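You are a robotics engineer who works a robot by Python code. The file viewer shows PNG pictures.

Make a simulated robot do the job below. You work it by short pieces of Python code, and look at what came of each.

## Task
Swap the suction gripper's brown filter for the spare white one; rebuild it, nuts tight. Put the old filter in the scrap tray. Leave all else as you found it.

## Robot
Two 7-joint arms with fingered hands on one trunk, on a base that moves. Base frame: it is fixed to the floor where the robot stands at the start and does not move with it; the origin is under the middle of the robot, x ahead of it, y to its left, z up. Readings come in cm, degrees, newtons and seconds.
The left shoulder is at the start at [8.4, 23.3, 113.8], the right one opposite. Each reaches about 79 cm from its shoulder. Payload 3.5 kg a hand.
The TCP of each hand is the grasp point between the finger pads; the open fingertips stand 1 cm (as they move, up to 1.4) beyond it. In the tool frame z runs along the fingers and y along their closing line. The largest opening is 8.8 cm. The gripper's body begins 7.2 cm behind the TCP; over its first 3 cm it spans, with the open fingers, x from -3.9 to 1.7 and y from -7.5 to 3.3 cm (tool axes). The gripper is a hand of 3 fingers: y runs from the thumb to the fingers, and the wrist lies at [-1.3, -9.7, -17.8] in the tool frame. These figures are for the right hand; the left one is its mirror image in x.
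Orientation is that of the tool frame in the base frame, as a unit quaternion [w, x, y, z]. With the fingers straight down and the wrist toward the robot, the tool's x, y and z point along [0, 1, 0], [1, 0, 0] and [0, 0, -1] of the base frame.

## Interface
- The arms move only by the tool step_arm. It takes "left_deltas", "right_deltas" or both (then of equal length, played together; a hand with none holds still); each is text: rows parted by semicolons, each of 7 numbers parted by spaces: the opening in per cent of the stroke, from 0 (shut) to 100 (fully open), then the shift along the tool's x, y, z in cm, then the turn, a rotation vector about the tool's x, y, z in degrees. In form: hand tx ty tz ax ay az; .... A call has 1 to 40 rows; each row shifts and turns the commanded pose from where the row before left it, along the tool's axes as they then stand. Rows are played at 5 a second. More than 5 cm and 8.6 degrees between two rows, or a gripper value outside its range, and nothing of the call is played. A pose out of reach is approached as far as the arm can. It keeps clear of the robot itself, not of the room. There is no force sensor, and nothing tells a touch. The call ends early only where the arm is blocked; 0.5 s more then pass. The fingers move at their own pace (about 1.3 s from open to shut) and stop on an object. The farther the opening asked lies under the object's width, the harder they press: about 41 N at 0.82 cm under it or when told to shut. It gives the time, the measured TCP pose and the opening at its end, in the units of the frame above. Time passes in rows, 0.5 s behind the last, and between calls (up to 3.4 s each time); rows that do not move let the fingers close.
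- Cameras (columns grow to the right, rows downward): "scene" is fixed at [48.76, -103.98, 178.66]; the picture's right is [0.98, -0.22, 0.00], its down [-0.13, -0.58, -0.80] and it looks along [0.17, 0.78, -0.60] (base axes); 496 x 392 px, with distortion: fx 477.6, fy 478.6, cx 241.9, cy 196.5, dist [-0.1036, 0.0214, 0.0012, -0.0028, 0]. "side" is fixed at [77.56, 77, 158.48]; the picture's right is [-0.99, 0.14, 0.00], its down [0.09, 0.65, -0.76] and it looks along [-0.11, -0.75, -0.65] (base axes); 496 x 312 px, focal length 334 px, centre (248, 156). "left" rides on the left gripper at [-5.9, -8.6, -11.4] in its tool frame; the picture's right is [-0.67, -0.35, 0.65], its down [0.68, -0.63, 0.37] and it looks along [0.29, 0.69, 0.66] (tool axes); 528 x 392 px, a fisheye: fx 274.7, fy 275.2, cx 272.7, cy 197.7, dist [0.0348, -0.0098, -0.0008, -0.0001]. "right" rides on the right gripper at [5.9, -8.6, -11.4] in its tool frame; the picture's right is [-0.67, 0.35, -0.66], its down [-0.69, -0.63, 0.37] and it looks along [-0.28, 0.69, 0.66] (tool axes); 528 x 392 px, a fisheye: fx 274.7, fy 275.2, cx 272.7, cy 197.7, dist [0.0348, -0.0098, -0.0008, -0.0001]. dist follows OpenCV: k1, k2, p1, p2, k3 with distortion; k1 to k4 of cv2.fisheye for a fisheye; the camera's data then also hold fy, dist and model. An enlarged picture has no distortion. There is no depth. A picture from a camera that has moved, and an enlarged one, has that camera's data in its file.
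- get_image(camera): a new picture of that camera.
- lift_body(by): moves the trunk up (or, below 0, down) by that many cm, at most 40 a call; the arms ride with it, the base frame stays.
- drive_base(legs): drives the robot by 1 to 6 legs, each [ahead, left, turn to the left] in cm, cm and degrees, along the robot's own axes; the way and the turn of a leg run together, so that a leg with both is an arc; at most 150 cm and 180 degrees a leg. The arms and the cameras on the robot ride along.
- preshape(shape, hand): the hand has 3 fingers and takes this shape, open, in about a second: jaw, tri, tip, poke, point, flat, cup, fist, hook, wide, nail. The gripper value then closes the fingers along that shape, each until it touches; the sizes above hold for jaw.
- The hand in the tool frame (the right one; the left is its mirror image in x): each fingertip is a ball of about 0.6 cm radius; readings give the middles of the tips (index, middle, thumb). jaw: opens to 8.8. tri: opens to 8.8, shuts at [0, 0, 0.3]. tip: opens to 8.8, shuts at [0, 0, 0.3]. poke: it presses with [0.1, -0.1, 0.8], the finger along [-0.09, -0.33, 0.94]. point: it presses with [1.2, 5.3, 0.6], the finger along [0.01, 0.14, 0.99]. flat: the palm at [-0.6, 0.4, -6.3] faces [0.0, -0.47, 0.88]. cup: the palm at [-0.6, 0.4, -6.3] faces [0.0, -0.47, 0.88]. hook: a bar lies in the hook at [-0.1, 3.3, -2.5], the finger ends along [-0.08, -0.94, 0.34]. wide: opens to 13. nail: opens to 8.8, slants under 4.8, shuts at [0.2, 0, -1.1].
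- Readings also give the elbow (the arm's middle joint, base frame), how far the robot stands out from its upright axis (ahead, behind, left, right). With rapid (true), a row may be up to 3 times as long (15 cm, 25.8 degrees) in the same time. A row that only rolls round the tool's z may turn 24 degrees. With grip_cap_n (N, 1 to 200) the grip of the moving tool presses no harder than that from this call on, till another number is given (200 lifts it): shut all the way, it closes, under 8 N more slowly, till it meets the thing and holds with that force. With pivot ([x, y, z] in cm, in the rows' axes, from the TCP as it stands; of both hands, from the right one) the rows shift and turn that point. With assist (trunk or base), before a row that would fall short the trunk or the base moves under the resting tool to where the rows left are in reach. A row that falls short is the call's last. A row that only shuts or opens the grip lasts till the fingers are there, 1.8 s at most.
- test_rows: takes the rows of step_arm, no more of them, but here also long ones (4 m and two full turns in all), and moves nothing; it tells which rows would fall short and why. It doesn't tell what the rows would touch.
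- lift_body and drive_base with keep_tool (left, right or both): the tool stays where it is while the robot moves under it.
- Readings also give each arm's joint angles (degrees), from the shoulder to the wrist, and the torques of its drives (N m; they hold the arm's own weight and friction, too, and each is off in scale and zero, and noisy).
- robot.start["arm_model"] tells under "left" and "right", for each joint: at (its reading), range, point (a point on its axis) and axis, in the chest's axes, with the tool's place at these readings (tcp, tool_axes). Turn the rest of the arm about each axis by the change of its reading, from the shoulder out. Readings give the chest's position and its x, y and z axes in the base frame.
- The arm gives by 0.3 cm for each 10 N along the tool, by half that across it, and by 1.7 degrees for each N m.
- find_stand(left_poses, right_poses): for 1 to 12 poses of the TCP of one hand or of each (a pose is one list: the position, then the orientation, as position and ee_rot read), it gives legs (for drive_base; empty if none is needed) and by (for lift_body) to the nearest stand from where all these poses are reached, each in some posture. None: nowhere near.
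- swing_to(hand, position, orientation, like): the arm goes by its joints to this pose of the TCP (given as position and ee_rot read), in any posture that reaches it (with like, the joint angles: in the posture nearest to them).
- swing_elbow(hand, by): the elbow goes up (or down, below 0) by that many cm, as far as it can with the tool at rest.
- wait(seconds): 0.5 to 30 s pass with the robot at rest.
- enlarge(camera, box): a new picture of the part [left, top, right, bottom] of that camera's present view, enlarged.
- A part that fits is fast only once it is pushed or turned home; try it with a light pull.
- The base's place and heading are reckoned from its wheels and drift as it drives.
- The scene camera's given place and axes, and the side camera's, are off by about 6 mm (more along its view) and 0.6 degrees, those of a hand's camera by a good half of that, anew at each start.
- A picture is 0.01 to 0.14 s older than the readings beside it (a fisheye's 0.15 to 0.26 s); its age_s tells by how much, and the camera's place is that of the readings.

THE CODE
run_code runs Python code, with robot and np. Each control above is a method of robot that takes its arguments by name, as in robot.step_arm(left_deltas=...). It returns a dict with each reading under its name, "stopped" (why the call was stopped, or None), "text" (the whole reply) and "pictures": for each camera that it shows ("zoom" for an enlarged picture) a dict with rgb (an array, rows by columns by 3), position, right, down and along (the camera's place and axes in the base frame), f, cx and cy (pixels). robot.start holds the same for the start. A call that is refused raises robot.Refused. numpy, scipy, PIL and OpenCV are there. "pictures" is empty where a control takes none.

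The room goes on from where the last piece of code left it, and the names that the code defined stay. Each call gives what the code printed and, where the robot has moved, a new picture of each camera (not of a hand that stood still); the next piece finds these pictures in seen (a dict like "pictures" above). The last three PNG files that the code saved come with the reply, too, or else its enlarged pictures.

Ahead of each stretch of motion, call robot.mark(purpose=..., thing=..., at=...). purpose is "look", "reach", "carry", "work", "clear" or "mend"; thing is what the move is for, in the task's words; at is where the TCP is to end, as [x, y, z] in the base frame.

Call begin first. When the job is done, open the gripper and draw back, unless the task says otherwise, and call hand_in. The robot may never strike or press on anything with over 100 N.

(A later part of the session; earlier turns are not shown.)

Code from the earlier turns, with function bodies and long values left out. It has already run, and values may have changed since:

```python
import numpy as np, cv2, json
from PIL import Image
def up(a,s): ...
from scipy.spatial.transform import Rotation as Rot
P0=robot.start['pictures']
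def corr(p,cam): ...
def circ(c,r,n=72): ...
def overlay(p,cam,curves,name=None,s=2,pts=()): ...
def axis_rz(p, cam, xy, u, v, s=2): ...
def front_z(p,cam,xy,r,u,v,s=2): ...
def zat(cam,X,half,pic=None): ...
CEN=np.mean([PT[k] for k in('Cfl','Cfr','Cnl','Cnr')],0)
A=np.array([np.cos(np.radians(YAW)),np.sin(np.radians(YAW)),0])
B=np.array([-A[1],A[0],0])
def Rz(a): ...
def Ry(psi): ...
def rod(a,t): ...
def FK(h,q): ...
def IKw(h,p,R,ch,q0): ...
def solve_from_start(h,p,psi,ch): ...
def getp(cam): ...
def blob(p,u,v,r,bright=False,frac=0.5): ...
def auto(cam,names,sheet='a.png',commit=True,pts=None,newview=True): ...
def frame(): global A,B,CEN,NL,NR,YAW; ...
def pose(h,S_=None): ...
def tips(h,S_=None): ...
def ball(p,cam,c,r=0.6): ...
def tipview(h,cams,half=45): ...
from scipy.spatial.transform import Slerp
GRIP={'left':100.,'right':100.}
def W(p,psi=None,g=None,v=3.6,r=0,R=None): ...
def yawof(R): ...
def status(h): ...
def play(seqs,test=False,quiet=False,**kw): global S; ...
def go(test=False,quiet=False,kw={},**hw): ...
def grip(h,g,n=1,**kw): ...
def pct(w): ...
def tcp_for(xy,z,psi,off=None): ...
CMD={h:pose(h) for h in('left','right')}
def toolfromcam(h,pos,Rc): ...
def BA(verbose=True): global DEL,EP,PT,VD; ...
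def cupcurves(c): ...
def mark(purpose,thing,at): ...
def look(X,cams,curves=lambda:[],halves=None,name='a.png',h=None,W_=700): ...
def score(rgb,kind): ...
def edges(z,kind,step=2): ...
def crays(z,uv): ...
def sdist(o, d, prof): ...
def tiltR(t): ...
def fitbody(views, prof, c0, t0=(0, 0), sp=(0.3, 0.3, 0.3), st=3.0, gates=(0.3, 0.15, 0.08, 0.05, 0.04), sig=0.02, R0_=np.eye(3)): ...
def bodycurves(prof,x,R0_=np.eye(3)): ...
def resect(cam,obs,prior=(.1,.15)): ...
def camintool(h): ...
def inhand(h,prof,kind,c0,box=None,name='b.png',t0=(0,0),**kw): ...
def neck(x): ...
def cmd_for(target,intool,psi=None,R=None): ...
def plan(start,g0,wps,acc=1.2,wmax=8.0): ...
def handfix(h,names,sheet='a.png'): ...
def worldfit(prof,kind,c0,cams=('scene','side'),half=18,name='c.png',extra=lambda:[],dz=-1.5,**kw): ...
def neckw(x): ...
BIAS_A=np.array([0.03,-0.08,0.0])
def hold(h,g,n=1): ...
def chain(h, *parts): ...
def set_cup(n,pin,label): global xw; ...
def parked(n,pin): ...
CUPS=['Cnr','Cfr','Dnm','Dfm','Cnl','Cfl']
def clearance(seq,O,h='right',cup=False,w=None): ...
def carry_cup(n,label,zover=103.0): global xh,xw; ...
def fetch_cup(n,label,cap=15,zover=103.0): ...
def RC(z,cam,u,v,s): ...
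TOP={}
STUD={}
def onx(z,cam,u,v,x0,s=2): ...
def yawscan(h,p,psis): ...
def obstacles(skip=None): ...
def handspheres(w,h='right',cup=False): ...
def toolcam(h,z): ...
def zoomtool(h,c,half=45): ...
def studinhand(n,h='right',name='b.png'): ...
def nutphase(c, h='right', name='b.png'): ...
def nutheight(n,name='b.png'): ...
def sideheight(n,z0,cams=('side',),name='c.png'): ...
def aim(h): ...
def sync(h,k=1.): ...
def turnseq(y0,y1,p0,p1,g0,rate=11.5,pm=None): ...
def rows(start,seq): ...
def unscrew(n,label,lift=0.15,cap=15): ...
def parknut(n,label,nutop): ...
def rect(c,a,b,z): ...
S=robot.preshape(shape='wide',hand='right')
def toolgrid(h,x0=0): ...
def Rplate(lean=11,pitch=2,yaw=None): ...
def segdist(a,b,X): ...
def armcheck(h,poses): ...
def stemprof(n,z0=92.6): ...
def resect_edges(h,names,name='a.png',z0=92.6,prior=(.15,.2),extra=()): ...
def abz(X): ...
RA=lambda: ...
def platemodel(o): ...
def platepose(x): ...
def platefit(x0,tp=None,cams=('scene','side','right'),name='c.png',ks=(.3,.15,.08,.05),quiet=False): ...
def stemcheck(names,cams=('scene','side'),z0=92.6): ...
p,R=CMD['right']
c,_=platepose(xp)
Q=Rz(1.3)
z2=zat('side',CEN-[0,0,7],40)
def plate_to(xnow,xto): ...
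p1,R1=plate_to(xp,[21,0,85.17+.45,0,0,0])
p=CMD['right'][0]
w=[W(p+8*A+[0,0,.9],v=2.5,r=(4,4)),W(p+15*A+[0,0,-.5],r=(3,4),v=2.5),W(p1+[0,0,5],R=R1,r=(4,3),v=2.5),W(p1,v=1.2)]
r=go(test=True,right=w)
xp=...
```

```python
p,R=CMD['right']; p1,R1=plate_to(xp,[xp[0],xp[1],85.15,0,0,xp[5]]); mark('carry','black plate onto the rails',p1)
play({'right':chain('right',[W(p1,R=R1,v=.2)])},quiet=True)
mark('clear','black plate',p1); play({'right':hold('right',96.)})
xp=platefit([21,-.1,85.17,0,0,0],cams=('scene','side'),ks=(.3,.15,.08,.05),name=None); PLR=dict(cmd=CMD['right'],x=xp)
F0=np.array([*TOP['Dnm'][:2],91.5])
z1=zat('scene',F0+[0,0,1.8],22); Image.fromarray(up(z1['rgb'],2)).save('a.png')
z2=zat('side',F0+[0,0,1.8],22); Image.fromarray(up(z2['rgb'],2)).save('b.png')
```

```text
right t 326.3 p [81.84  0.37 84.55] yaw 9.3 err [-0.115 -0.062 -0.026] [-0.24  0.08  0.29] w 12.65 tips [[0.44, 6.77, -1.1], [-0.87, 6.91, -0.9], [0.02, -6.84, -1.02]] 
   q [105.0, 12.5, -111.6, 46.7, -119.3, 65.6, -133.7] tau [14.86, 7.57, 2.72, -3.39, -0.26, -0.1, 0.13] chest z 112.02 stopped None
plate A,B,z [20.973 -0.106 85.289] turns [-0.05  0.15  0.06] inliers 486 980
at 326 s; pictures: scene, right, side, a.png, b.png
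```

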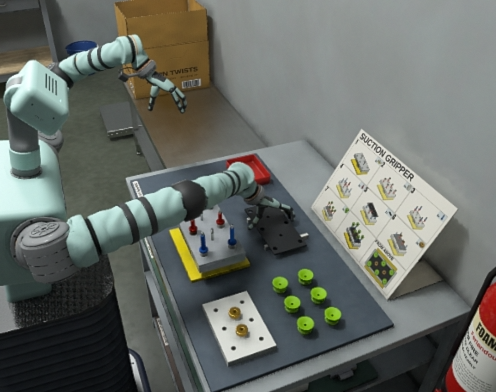

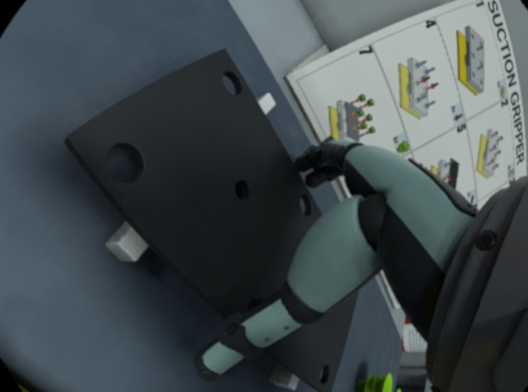

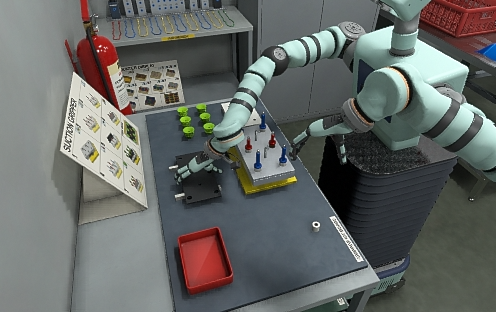

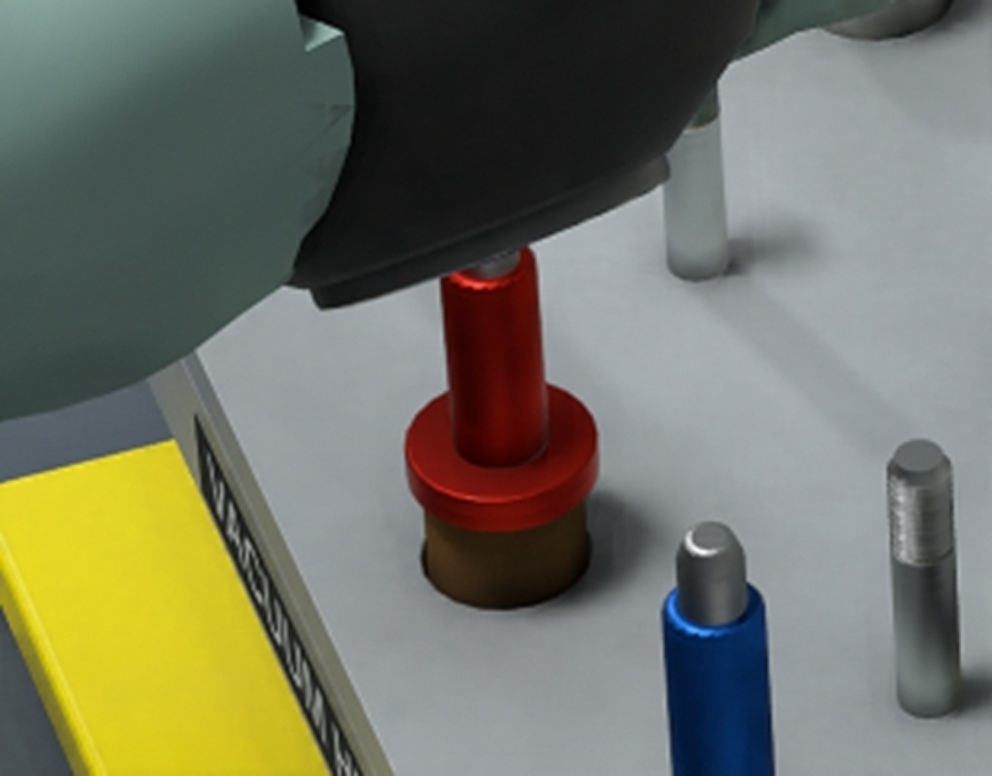

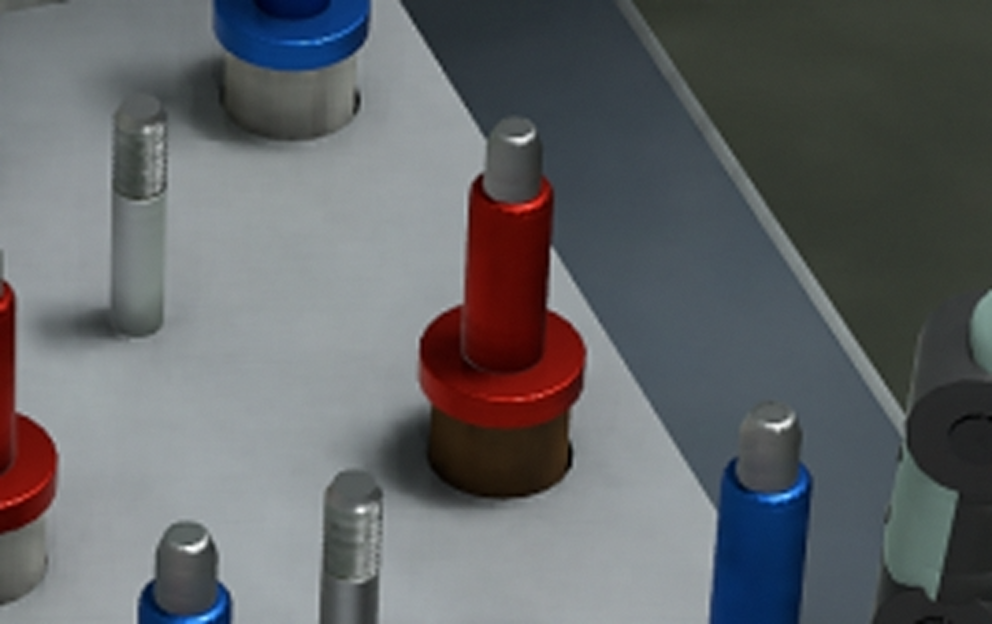

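```python
c=TOP['Dnm']
print('collar',axis_rz(z1,'scene',c,405,443),axis_rz(z1,'scene',c,598,440),axis_rz(z2,'side',c,419,354),axis_rz(z2,'side',c,587,356))
print('collar top/bottom',front_z(z1,'scene',c,1.17,503,501),front_z(z1,'scene',c,1.2,504,531),front_z(z2,'side',c,1.17,502,402),front_z(z2,'side',c,1.2,501,428))
print('filter',axis_rz(z1,'scene',c,427,540),axis_rz(z1,'scene',c,589,540),axis_rz(z2,'side',c,429,440),axis_rz(z2,'side',c,570,430),'foot',front_z(z1,'scene',c,1.,507,608),front_z(z2,'side',c,1.,499,497),'hole',axis_rz(z1,'scene',c,420,555),axis_rz(z2,'side',c,574,455))
print('thread start',front_z(z1,'scene',STUD['R'],.4,922,565),front_z(z2,'side',STUD['R'],.4,139,199))
RED=[(1.15,0),(1.2,.05),(1.2,.15),(1.2,.25),(1.2,.35),(1.2,.45),(1.15,.5)]+[(.6,z) for z in np.linspace(.6,3.42,30)]+[(.53,3.5)]
xs0=worldfit(RED,'red',[c[0],c[1],92.0],dz=1.5,half=18,gates=(.2,.1,.05,.04))
def pw(w): return 100*w/13.
sync('right'); p,R=CMD['right']; SY=-10.; SZ=95.0
tg=tcp_for(c,97.6,SY,np.array([-.17,-.15,0]))-BIAS_A; top=np.array([tg[0],tg[1],101.5])
w=[W(p+[0,0,3],v=1.5,r=(1.5,3)),W([p[0]-2,p[1]-.3,99],g=pw(8),r=(6,5)),W(top+7*A,SY,pw(4),r=(4,3)),W(top,g=pw(3),r=(3,1.8)),W(tg,v=1.5)]
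seq=plan(CMD['right'],GRIP['right'],w); print(clearance([(a,b,g*13/8.8) for a,b,g in seq],obstacles()))
r=play({'right':seq},test=True)
if 'every row' in r['text']:
    mark('reach','near red stem',tg); play({'right':seq})
    xs,_=inhand('right',RED,'red',CMD['right'][1].T@(xs0[:3]-CMD['right'][0]-BIAS_A),sp=(.3,.3,.12),st=.3); print('real-cmd',xs0[:3]-CMD['right'][1]@xs[:3]-CMD['right'][0])
```

```text
collar (np.float64(1.154), np.float64(92.571)) (np.float64(1.219), np.float64(92.355)) (np.float64(1.179), np.float64(92.346)) (np.float64(1.213), np.float64(92.479))
collar top/bottom 92.493 92.032 92.475 92.026
filter (np.float64(0.985), np.float64(90.954)) (np.float64(1.019), np.float64(90.726)) (np.float64(0.974), np.float64(90.774)) (np.float64(1.042), np.float64(91.106)) foot 90.592 90.596 hole (np.float64(1.087), np.float64(90.719)) (np.float64(1.123), np.float64(90.65))
thread start 93.142 93.167
world [58.05  -4.627 91.99 ] [-0.1  0.2] [(194, 0.015, -0.004), (165, 0.018, -0.009)] sd [0.008 0.013 0.007] [0.64 0.27]
(1.22, 'Dnm barb', 15, 2)
16 rows: every row is in reach
right fingertips at the last pose, as now bent (base frame): [[65.0, -5.1, 98.8], [64.9, -6.5, 98.6], [51.5, -3.3, 98.7]]
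right t 330.6 p [58.29 -4.43 97.44] yaw -9.7 err [ 0.098 -0.03  -0.16 ] [-0.07  0.09  0.34] w 3.06 tips [[0.52, 2.14, 0.31], [-0.91, 2.07, 0.33], [-0.01, -2.23, 0.16]] 
   q [131.0, 37.7, -104.9, 121.5, -128.8, 91.9, -77.4] tau [10.2, 5.24, 3.51, -2.8, -0.31, 0.14, 0.12] chest z 112.25 stopped None
in hand [-0.056 -0.171  5.703] [-0.2  -0.23] [(139, 0.012, -0.005)] sd [0.022 0.032 0.067] [0.27 0.24]
real-cmd [ 0.036 -0.202  0.093]
at 331 s; pictures: scene, right, side, c.png, b.png
```

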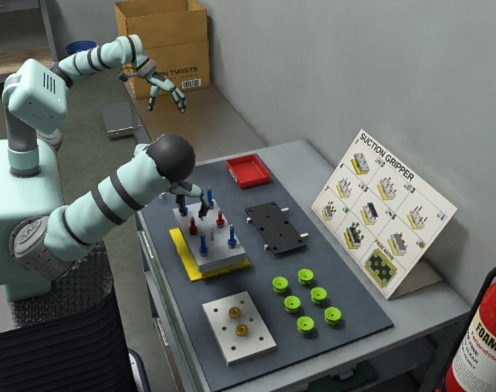

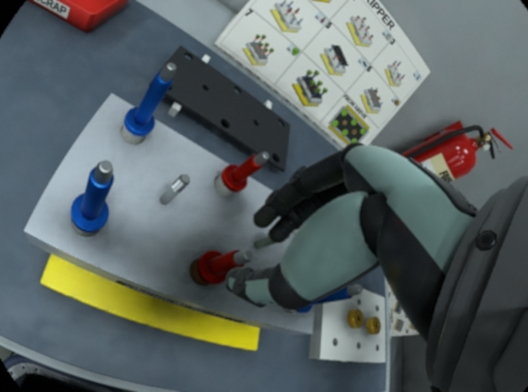

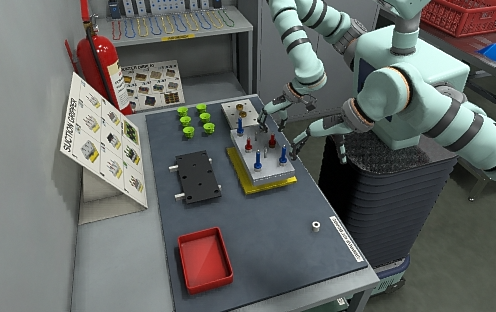

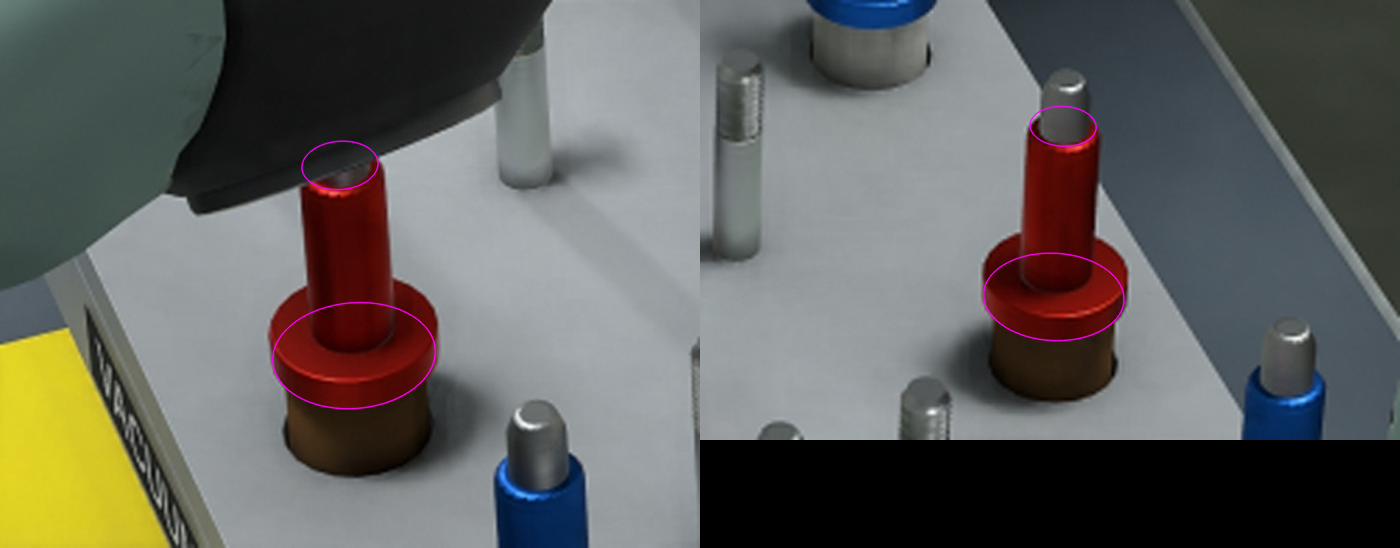

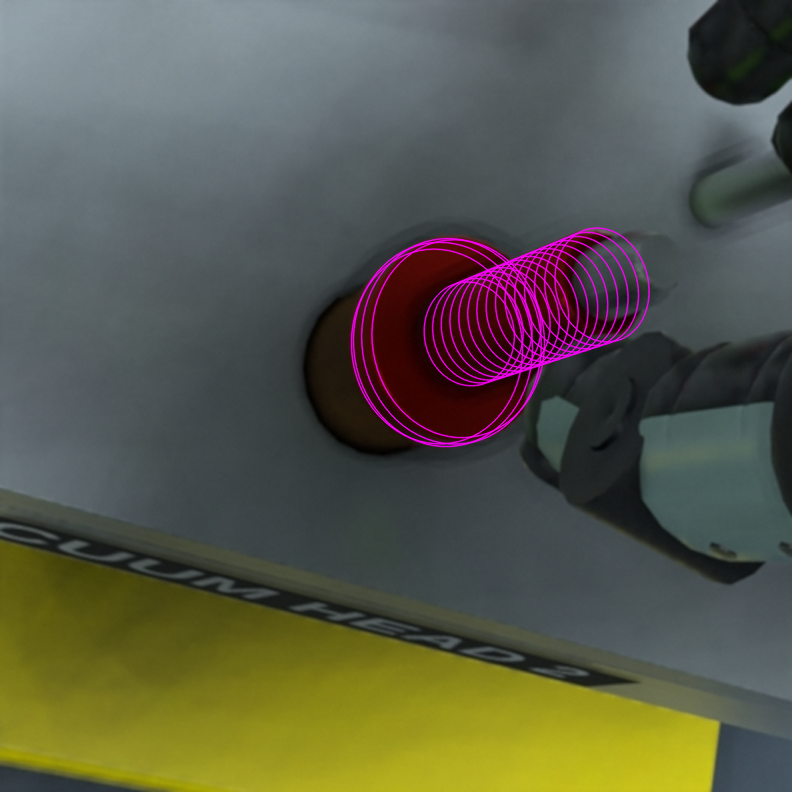

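```python
p,R=CMD['right']; tg=p+R@[0.09,0,0]; tg[2]=SZ; mark('reach','near red stem',tg)
play({'right':chain('right',[W(tg,v=1.)],0)},grip_cap_n=14)
xs,_=inhand('right',RED,'red',[-.15,-.17,3.05],sp=(.3,.3,.12),st=1)
xsw=worldfit(RED,'red',xs0[:3],dz=2.,half=20,gates=(.2,.1,.05,.04)); STEM0=dict(cmd=CMD['right'],xs=xs,xw=xsw)
```

```text
right t 333.4 p [58.32 -4.32 95.07] yaw -9.7 err [ 0.112 -0.009  0.07 ] [-0.16  0.01  0.34] w 0.32 tips [[0.29, 0.04, 0.22], [-1.03, 0.92, 0.39], [0.09, -0.63, 0.24]] 
   q [128.4, 35.3, -106.5, 121.2, -131.9, 91.2, -74.1] tau [10.7, 5.98, 3.64, -1.83, -0.1, 0.23, 0.1] chest z 112.25 stopped None
in hand [-0.397 -0.159  3.144] [ 0.53 -0.79] [(143, 0.012, -0.003)] sd [0.026 0.033 0.059] [0.61 0.79]
world [57.957 -4.71  92.061] [4.59 3.5 ] [(139, 0.015, -0.001), (86, 0.012, -0.001)] sd [0.007 0.01  0.006] [0.5  0.28]
at 333 s; pictures: scene, right, side, b.png, c.png
```

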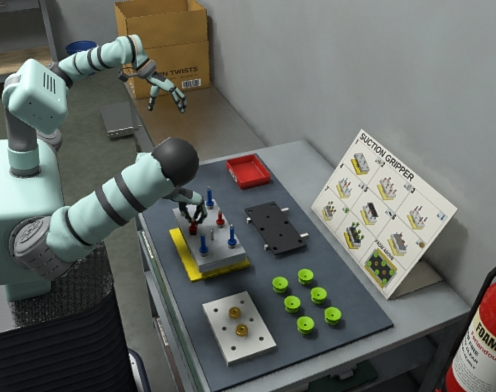

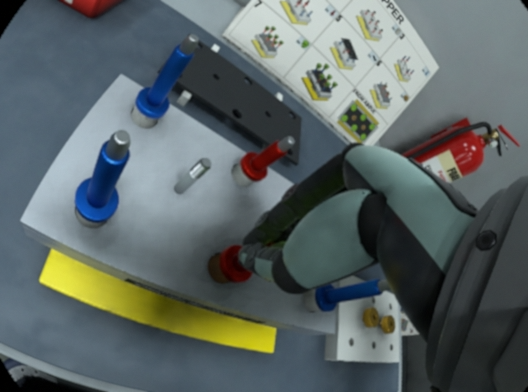

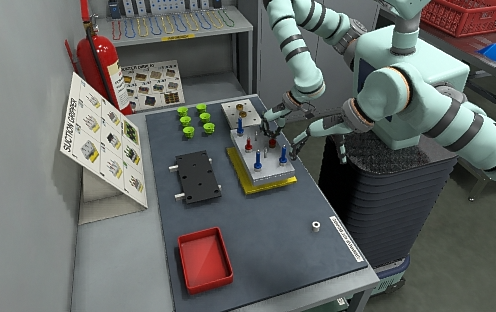

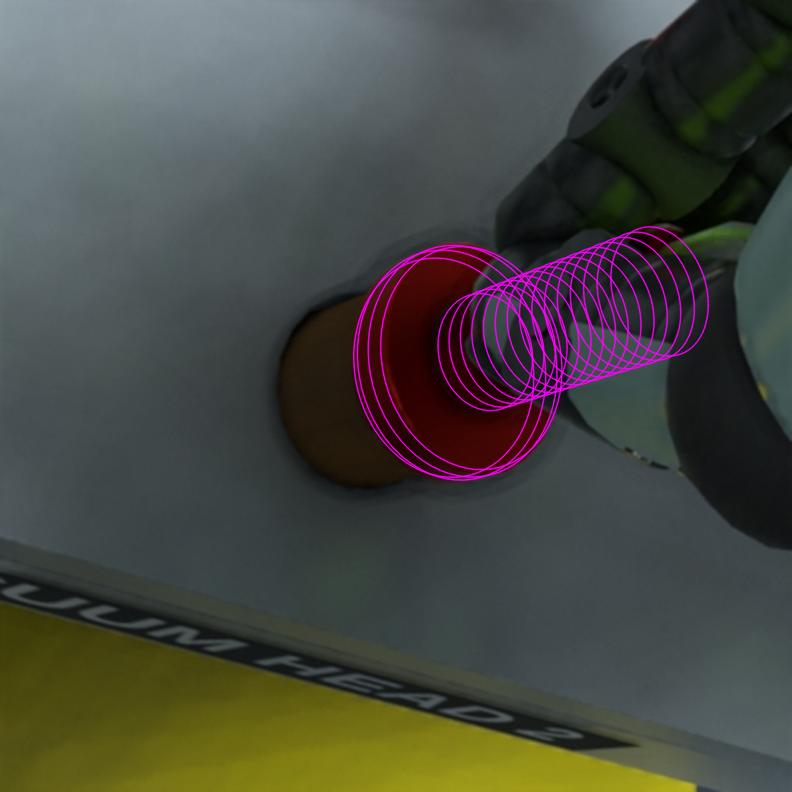

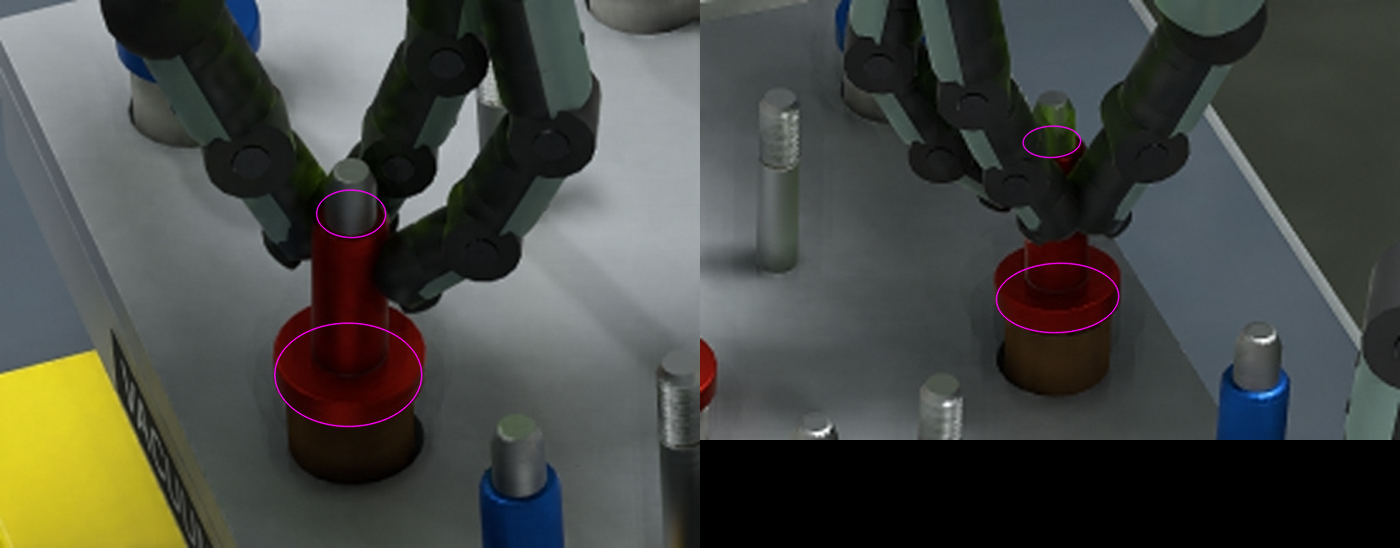

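```python
p,R=CMD['right']; mark('mend','near red stem: regrip at its collar',[p[0],p[1],92.62])
play({'right':hold('right',pw(3.8))},quiet=True)
xsw=worldfit(RED,'red',xs0[:3],dz=2.,half=20,gates=(.2,.1,.05,.04),name=None)
xs,_=inhand('right',RED,'red',[-.15,-.17,3.05],sp=(.3,.3,.12),st=.5)
print('real-cmd',xsw[:3]-R@xs[:3]-p)
```

```text
world [57.943 -4.604 91.98 ] [-0.05  0.23] [(173, 0.014, -0.005), (142, 0.018, -0.008)] sd [0.008 0.013 0.007] [0.64 0.27]
in hand [-0.231 -0.323  3.134] [-0.09 -0.09] [(167, 0.011, -0.005)] sd [0.028 0.048 0.082] [0.42 0.36]
real-cmd [ 0.093 -0.121  0.114]
at 335 s; pictures: scene, right, side, b.png
```

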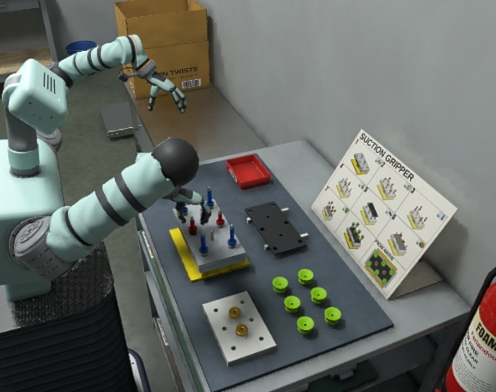

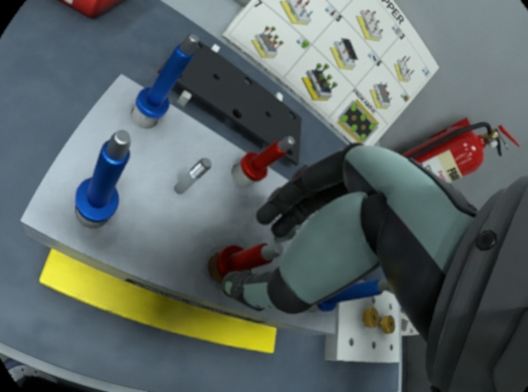

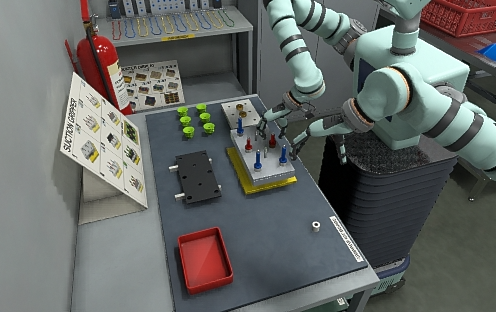

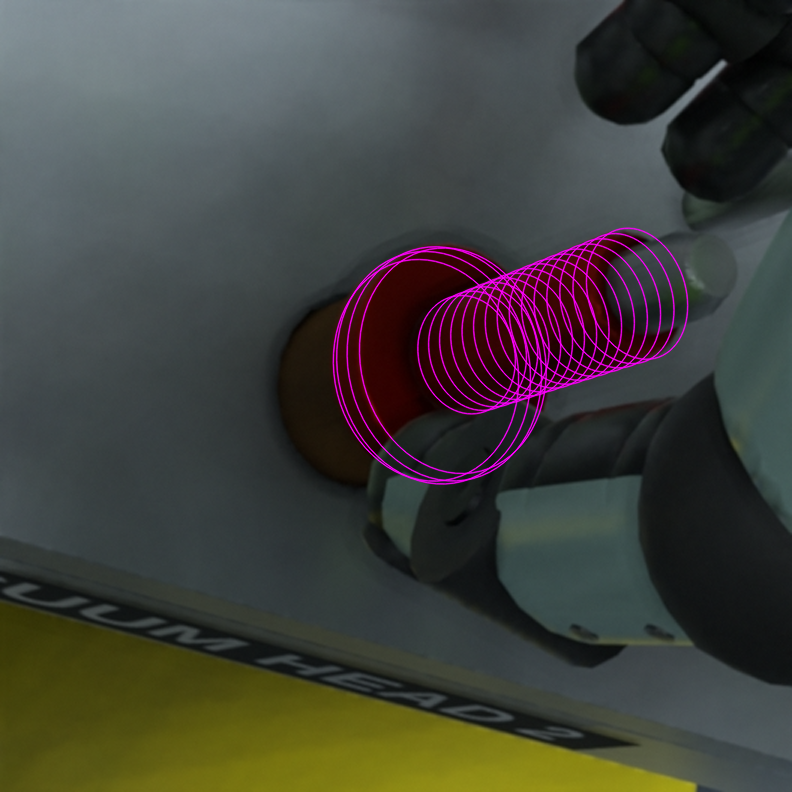

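```python
tg=p+R@[-0.2,-0.15,0]; tg[2]=92.56; mark('mend','near red stem: regrip at its collar',tg)
play({'right':chain('right',[W(tg+[0,0,1],v=.9),W(tg,v=.6)],0)},grip_cap_n=10)
xsw=worldfit(RED,'red',xsw[:3],dz=1.,half=20,gates=(.2,.1,.05,.04))
xs,_=inhand('right',RED,'red',[-.05,-.17,.68],sp=(.3,.3,.12),st=2); STEM0=dict(cmd=CMD['right'],xs=xs,xw=xsw)
```

```text
right t 337.5 p [58.02 -4.6  92.71] yaw -9.7 err [-0.005 -0.118  0.15 ] [-0.16  0.01  0.34] w 1.58 tips [[0.53, 1.22, 0.4], [-0.84, 1.26, 0.26], [-0.03, -1.83, 0.2]] 
   q [126.0, 33.6, -108.3, 121.6, -135.2, 90.6, -70.8] tau [10.23, 4.95, 3.68, -1.08, 0.09, 0.2, 0.1] chest z 112.25 stopped None
world [57.805 -4.63  92.005] [-0.25 -1.5 ] [(127, 0.019, -0.005), (105, 0.011, 0.001)] sd [0.008 0.012 0.007] [0.54 0.25]
in hand [ 0.045 -0.338  0.756] [-3.67 -1.07] [(175, 0.014, -0.005)] sd [0.036 0.063 0.083] [0.96 0.76]
at 338 s; pictures: scene, right, side, c.png, b.png
```

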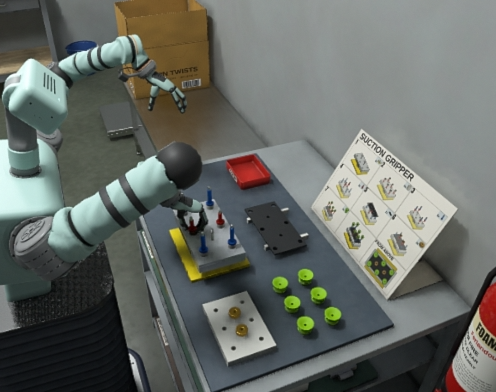

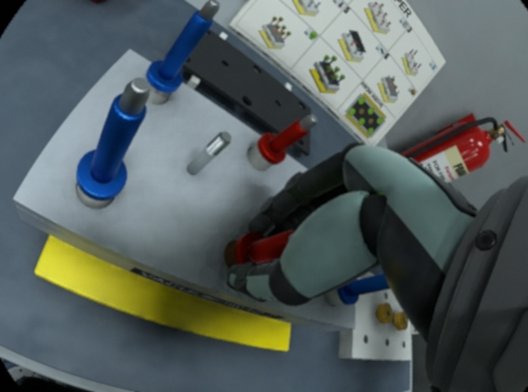

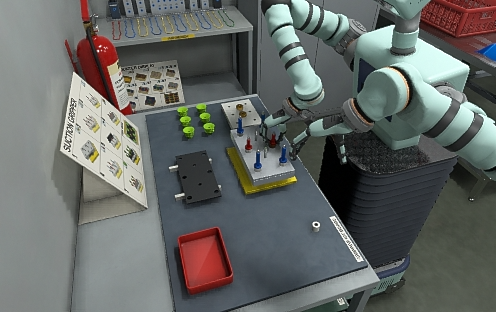

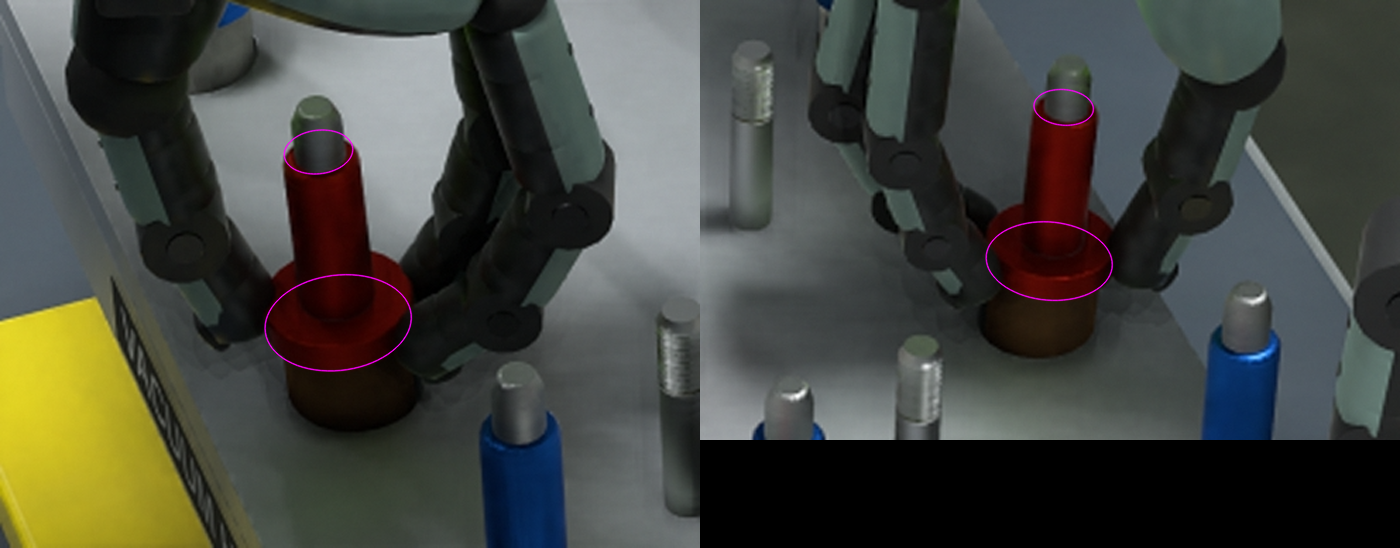

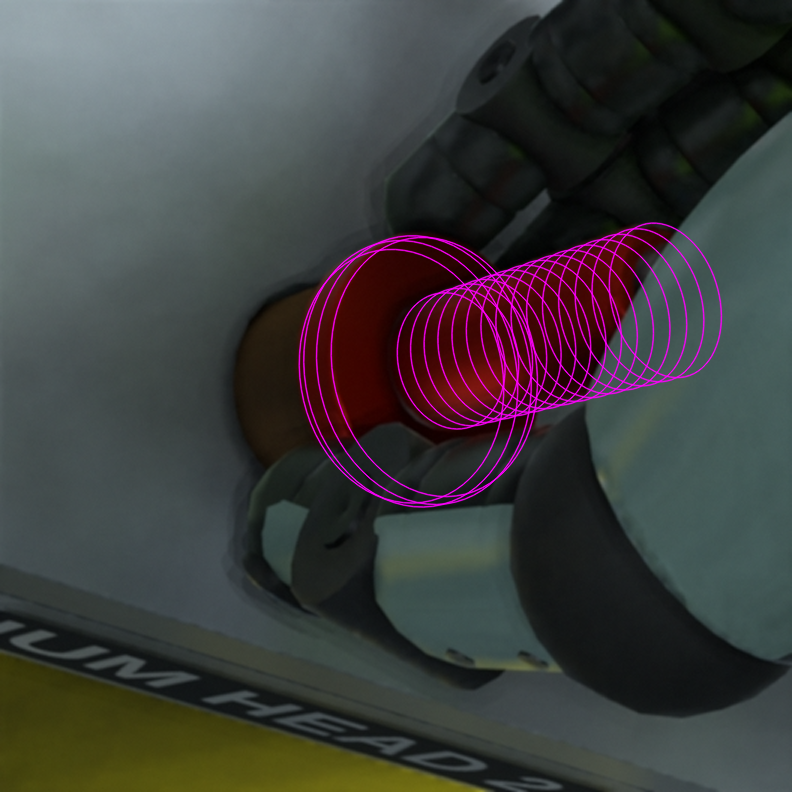

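```python
p,R=CMD['right']; p1=p+[0.2,0,0]; mark('work','draw the near red stem out of its filter',p1+[0,0,2])
go(right=[W(p1+[0,0,.1],v=.15),W(p1+[0,0,.8],v=.25)])
xsw=worldfit(RED,'red',xsw[:3]+[.2,0,.8],dz=0.,half=20,gates=(.3,.2,.1,.05,.04),extra=lambda:[circ([*TOP['Dnm'][:2],92],1.),circ([*TOP['Dnm'][:2],90.6],1.1)])
```

```text
right t 338.9 p [58.21 -4.47 93.36] yaw -9.7 err [-0.015  0.012  0.   ] [-0.07  0.09  0.34] w 1.52 tips [[0.53, 1.22, 0.4], [-0.97, 1.24, 0.33], [-0.03, -1.83, 0.2]] 
   q [126.7, 34.2, -107.9, 121.4, -134.1, 90.6, -71.9] tau [10.72, 5.94, 3.76, -1.87, -0.29, 0.2, 0.13] chest z 112.25 stopped None
world [57.956 -4.565 92.707] [-1.8   0.07] [(139, 0.015, -0.009), (129, 0.017, -0.009)] sd [0.011 0.014 0.007] [0.66 0.31]
at 339 s; pictures: scene, right, side, c.png
```

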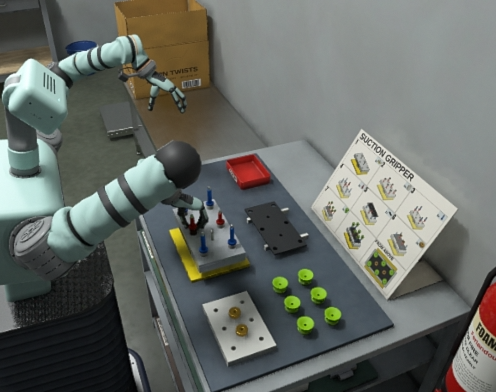

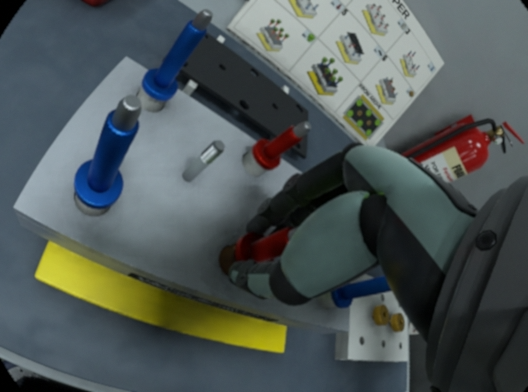

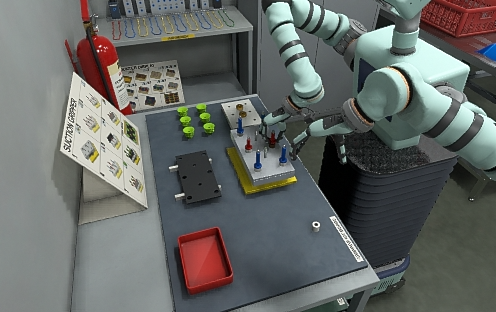

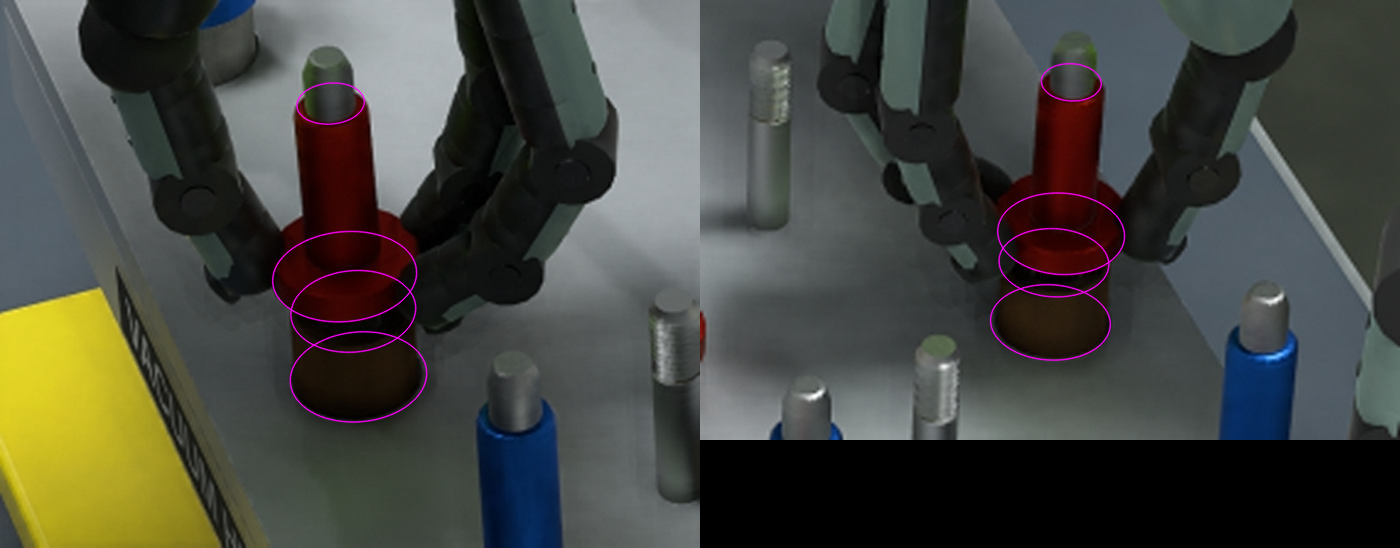

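```python
p,R=CMD['right']; go(right=[W(p+[0.05,-0.03,1.0],v=.3),W(p+[0.05,-0.03,2.0],v=.8)])
xsw=worldfit(RED,'red',xsw[:3]+[.05,-.03,2.],dz=-.8,half=20,gates=(.3,.2,.1,.05,.04),extra=lambda:[circ([*TOP['Dnm'][:2],92],1.)])
xs,_=inhand('right',RED,'red',xs[:3],sp=(.3,.3,.12),st=2,name=None)
def armpts(h,poses):
    ch=(np.array(S['chest position']),np.array(S['chest axes']).T); q=np.array(S[h+'_joint angles']); p0,R0_=pose(h)
    for p,R in poses:
        sl=Slerp([0,1],Rot.from_matrix([R0_,R]))
        for s in np.linspace(0,1,10): q,e=IKw(h,p0+(np.array(p)-p0)*s,sl(s).as_matrix(),ch,q)
        p0,R0_=np.array(p),R
    P=ch[0]+FK(h,q)[2]@ch[1].T; return np.array([P[1],P[3],P[5],p0+R0_@[0,-2,-8]]),q,e
def rayclear(P,cam,X):
    o=corr(P0[cam],cam)['position']; return round(min(segdist(P[i],P[i+1],o+(X-o)*t) for i in range(3) for t in np.linspace(0,1,200)),1)
for tg,y in [((70,-22,93),-10),((66,-27,92),0),((72,-30,92),-10),((66,-32,92),10),((74,-18,92),-10),((62,-24,92),10)]:
    P,q,e=armpts('right',[(tg,Ry(y))]); print(tg,y,q.round(0),round(e,2),'scene ray',rayclear(P,'scene',F0),P[1].round(0))
for y in(-20,0,15):
    P,q,e=armpts('left',[(F0+[0,0,10],Ry(y)),(F0,Ry(y))]); print('left',y,q.round(0),round(e,2),rayclear(P,'scene',F0),rayclear(P,'side',F0),P.round(0).tolist())
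```

```text
right t 340.2 p [58.33 -4.69 95.54] yaw -9.7 err [ 0.055 -0.178  0.18 ] [-0.16  0.01  0.34] w 1.58 tips [[0.5, 1.27, 0.41], [-0.97, 1.24, 0.33], [0.03, -1.68, 0.19]] 
   q [129.0, 36.3, -106.6, 121.9, -131.5, 90.9, -74.4] tau [10.27, 5.31, 3.6, -2.49, -0.22, 0.23, 0.11] chest z 112.25 stopped None
world [58.012 -4.759 94.758] [-1.71 -0.7 ] [(135, 0.015, -0.01), (124, 0.016, -0.011)] sd [0.012 0.013 0.007] [0.6  0.32]
in hand [-0.05  -0.286  0.832] [0.57 0.1 ] [(133, 0.012, -0.005)] sd [0.037 0.065 0.087] [1.36 0.89]
(70, -22, 93) -10 [ 121.   66. -121.  119. -140.   70.  -91.] 0.0 scene ray 1.8 [ 51. -44. 126.]
(66, -27, 92) 0 [ 122.   80. -128.  130. -148.   62.  -96.] 0.0 scene ray 1.8 [ 47. -50. 126.]
(72, -30, 92) -10 [ 119.   77. -126.  117. -140.   61.  -98.] 0.0 scene ray 3.1 [ 48. -49. 125.]
(66, -32, 92) 10 [ 124.   93. -133.  129. -142.   47. -113.] 0.01 scene ray 6.2 [ 42. -54. 125.]
(74, -18, 92) -10 [ 117.   57. -117.  107. -135.   68.  -93.] 0.0 scene ray 2.5 [ 54. -40. 125.]
(62, -24, 92) 10 [ 124.   80. -128.  138. -153.   61.  -95.] 0.0 scene ray 2.8 [ 47. -50. 126.]
left -20 [ 82.  37. -68. 121.  76. -99. 101.] 0.0 6.7 6.4 [[20.0, 16.0, 113.0], [47.0, 28.0, 107.0], [49.0, -0.0, 109.0], [56.0, -4.0, 100.0]]
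left 0 [  92.   33.  -77.  119.   83. -110.  132.] 0.0 6.2 6.8 [[20.0, 16.0, 113.0], [48.0, 25.0, 111.0], [48.0, -3.0, 109.0], [56.0, -5.0, 100.0]]
left 15 [  99.   29.  -83.  116.   93. -116.  153.] 0.0 5.9 7.1 [[20.0, 16.0, 114.0], [49.0, 22.0, 115.0], [48.0, -6.0, 109.0], [56.0, -5.0, 100.0]]
at 340 s; pictures: scene, right, side, c.png
```

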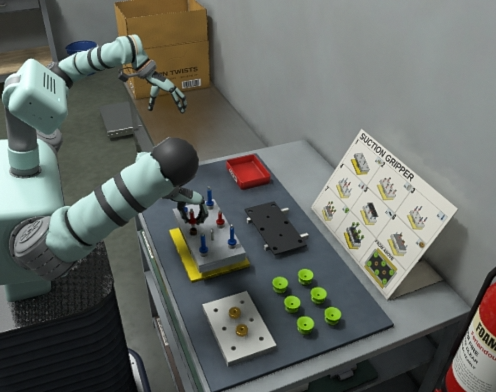

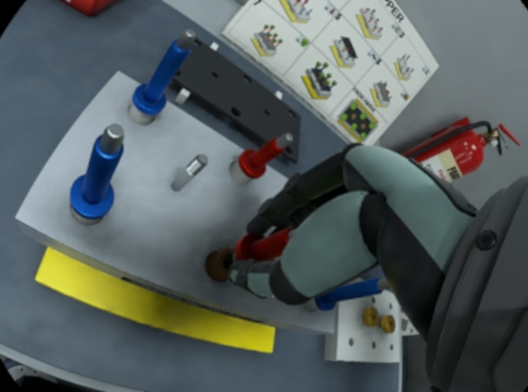

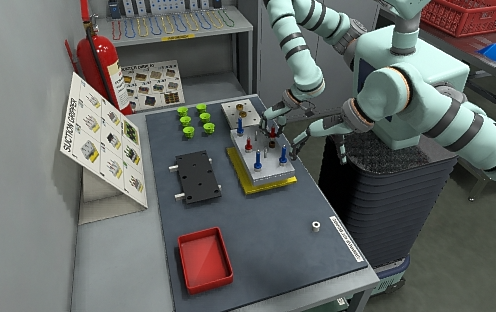

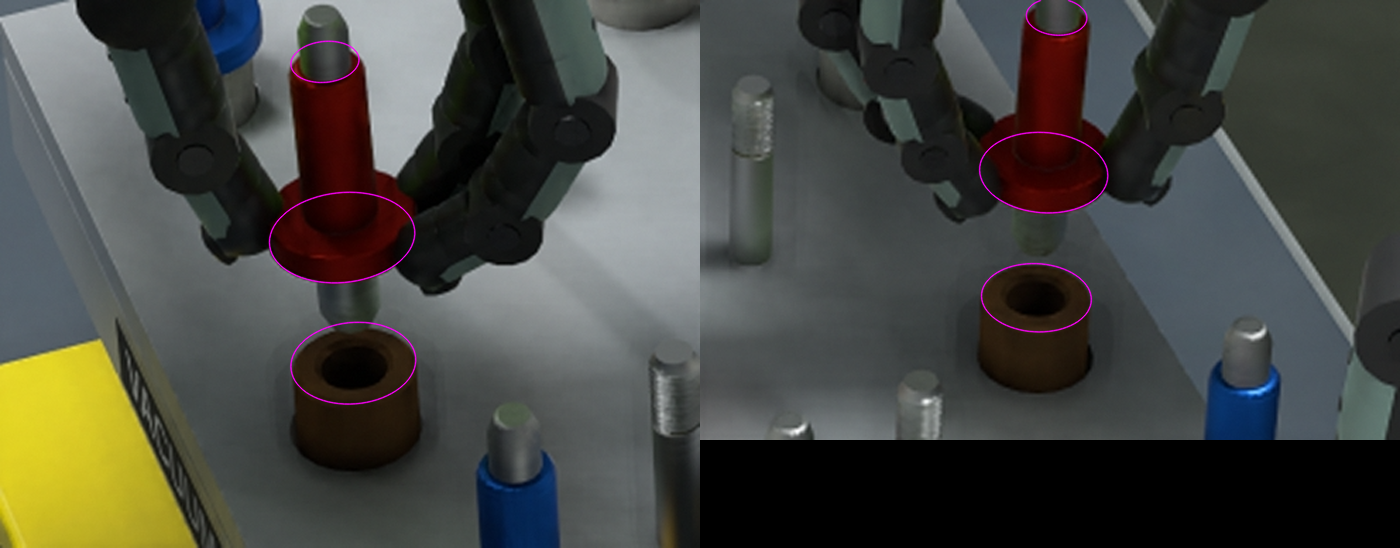

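```python
FIL=[(.93,0),(1.,-.07)]+[(1.,z) for z in np.linspace(-.15,-1.4,14)]
xf0=worldfit(FIL,'brown',[*TOP['Dnm'][:2],92.0],dz=-.6,half=14,gates=(.2,.1,.05,.04),name=None,st=.5)
sync('right'); sync('left'); p,R=CMD['right']; LY=-5.
wait_=np.array([64,-33,92.5])
sr=plan(CMD['right'],0,[W([p[0],p[1],102.5],r=(3,3),v=2.5),W([p[0]+2.5,p[1]-15,102.5],0,r=(5,6),v=3),W(wait_,15,v=3)])
tg=tcp_for(xf0,94.3,LY,np.array([0,0,0.])); top=np.array([tg[0],tg[1],102.])
sl_=plan(CMD['left'],GRIP['left'],[W(top+[-.5,8,1],LY,pct(4.5),r=(6,4)),W(top,g=pct(3.6),r=(3,2.5)),W(tg,v=1.5)]); sl_=hold('left',GRIP['left'],3)+sl_
O=[o for o in obstacles() if not o[0].startswith('Dnm')]
print(clearance(sr,O,cup=True,w=1.6),clearance(sl_,O,h='left'),len(sr),len(sl_))
def handgap(sr,sl_):
    N=max(len(sr),len(sl_)); best=99
    for i in range(N):
        a,b=sr[min(i,len(sr)-1)],sl_[min(i,len(sl_)-1)]; Ca,ra=handspheres(3,'right'); Cb,rb=handspheres(6,'left')
        best=min(best,(np.linalg.norm((a[0]+Ca@a[1].T)[:,None]-(b[0]+Cb@b[1].T)[None],axis=2)-ra[:,None]-rb[None]).min())
    return round(best,1)
print('gap between hands',handgap(sr,sl_))
r=play({'right':sr,'left':sl_},test=True)
if 'every row' in r['text'] and handgap(sr,sl_)>4:
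    mark('reach','brown filter (left hand; the right takes the red stem aside)',tg); play({'right':sr,'left':sl_})
    tpl=resect_edges('left',[n for n in CUPS if n!='Dnm'],z0=92.55)
    xf,_=inhand('left',FIL,'brown',tpl[1].T@(xf0[:3]-tpl[0]),sp=(.3,.3,.12),st=.3); print('by resection',tpl[1].T@(xf0[:3]-tpl[0]))
    Image.fromarray(tipview('left',['left','scene','side'])).save('c.png')
```

```text
world [58.045 -4.673 91.974] [-0.1   0.15] [(112, 0.01, -0.006), (135, 0.014, -0.001)] sd [0.006 0.012 0.007] [0.48 0.39]
(1.79, 'Cnr barb', 6, 16) (2.94, 'Dfm barb', 19, 8) 15 20
gap between hands 15.5
20 rows: every row is in reach
left fingertips at the last pose, as now bent (base frame): [[62.7, -5.5, 93.9], [63.0, -4.1, 93.8], [52.9, -4.1, 94.0]]
right fingertips at the last pose, as now bent (base frame): [[65.1, -32.2, 92.1], [65.5, -33.5, 92.2], [62.5, -33.4, 92.3]]
right t 345.1 p [ 64.08 -32.84  92.55] yaw 15.0 err [0.08 0.16 0.05] [-0.18  0.14  0.02] w 1.59 tips [[0.5, 1.09, 0.29], [-0.97, 1.24, 0.33], [0.03, -1.68, 0.19]] 
   q [116.9, 100.8, -123.0, 133.2, -138.8, 49.1, -126.2] tau [6.83, -1.65, 4.23, 0.01, -0.2, -0.15, 0.12] chest z 112.26 stopped None
left t 345.1 p [57.95 -4.6  94.  ] yaw -5.1 err [-0.095  0.073 -0.3  ] [ 0.58  0.22 -0.11] w 3.59 tips [[-0.54, 2.28, 0.31], [0.98, 2.41, 0.3], [0.04, -2.5, 0.17]] 
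   q [92.8, 35.7, -73.3, 121.6, 86.3, -109.7, 125.9] tau [14.69, 2.05, 5.61, -0.18, -0.52, -0.05, -0.08] chest z 112.26 stopped None
[('Cnr', 277, 499), ('Cfr', 202, 358), ('Cnl', 265, 393), ('Cfl', 70, 221)] sd [0.014 0.017 0.024]
real [57.816 -4.743 94.257] real-cmd [-0.229 -0.07  -0.043] [ 0.53  0.21 -0.11]
in hand [0.165 0.336 2.327] [-0.06  0.07] [(195, 0.014, -0.002)] sd [0.023 0.037 0.055] [0.29 0.29]
by resection [0.07  0.232 2.282]
at 345 s; pictures: scene, right, left, side, a.png, b.png, c.png
```

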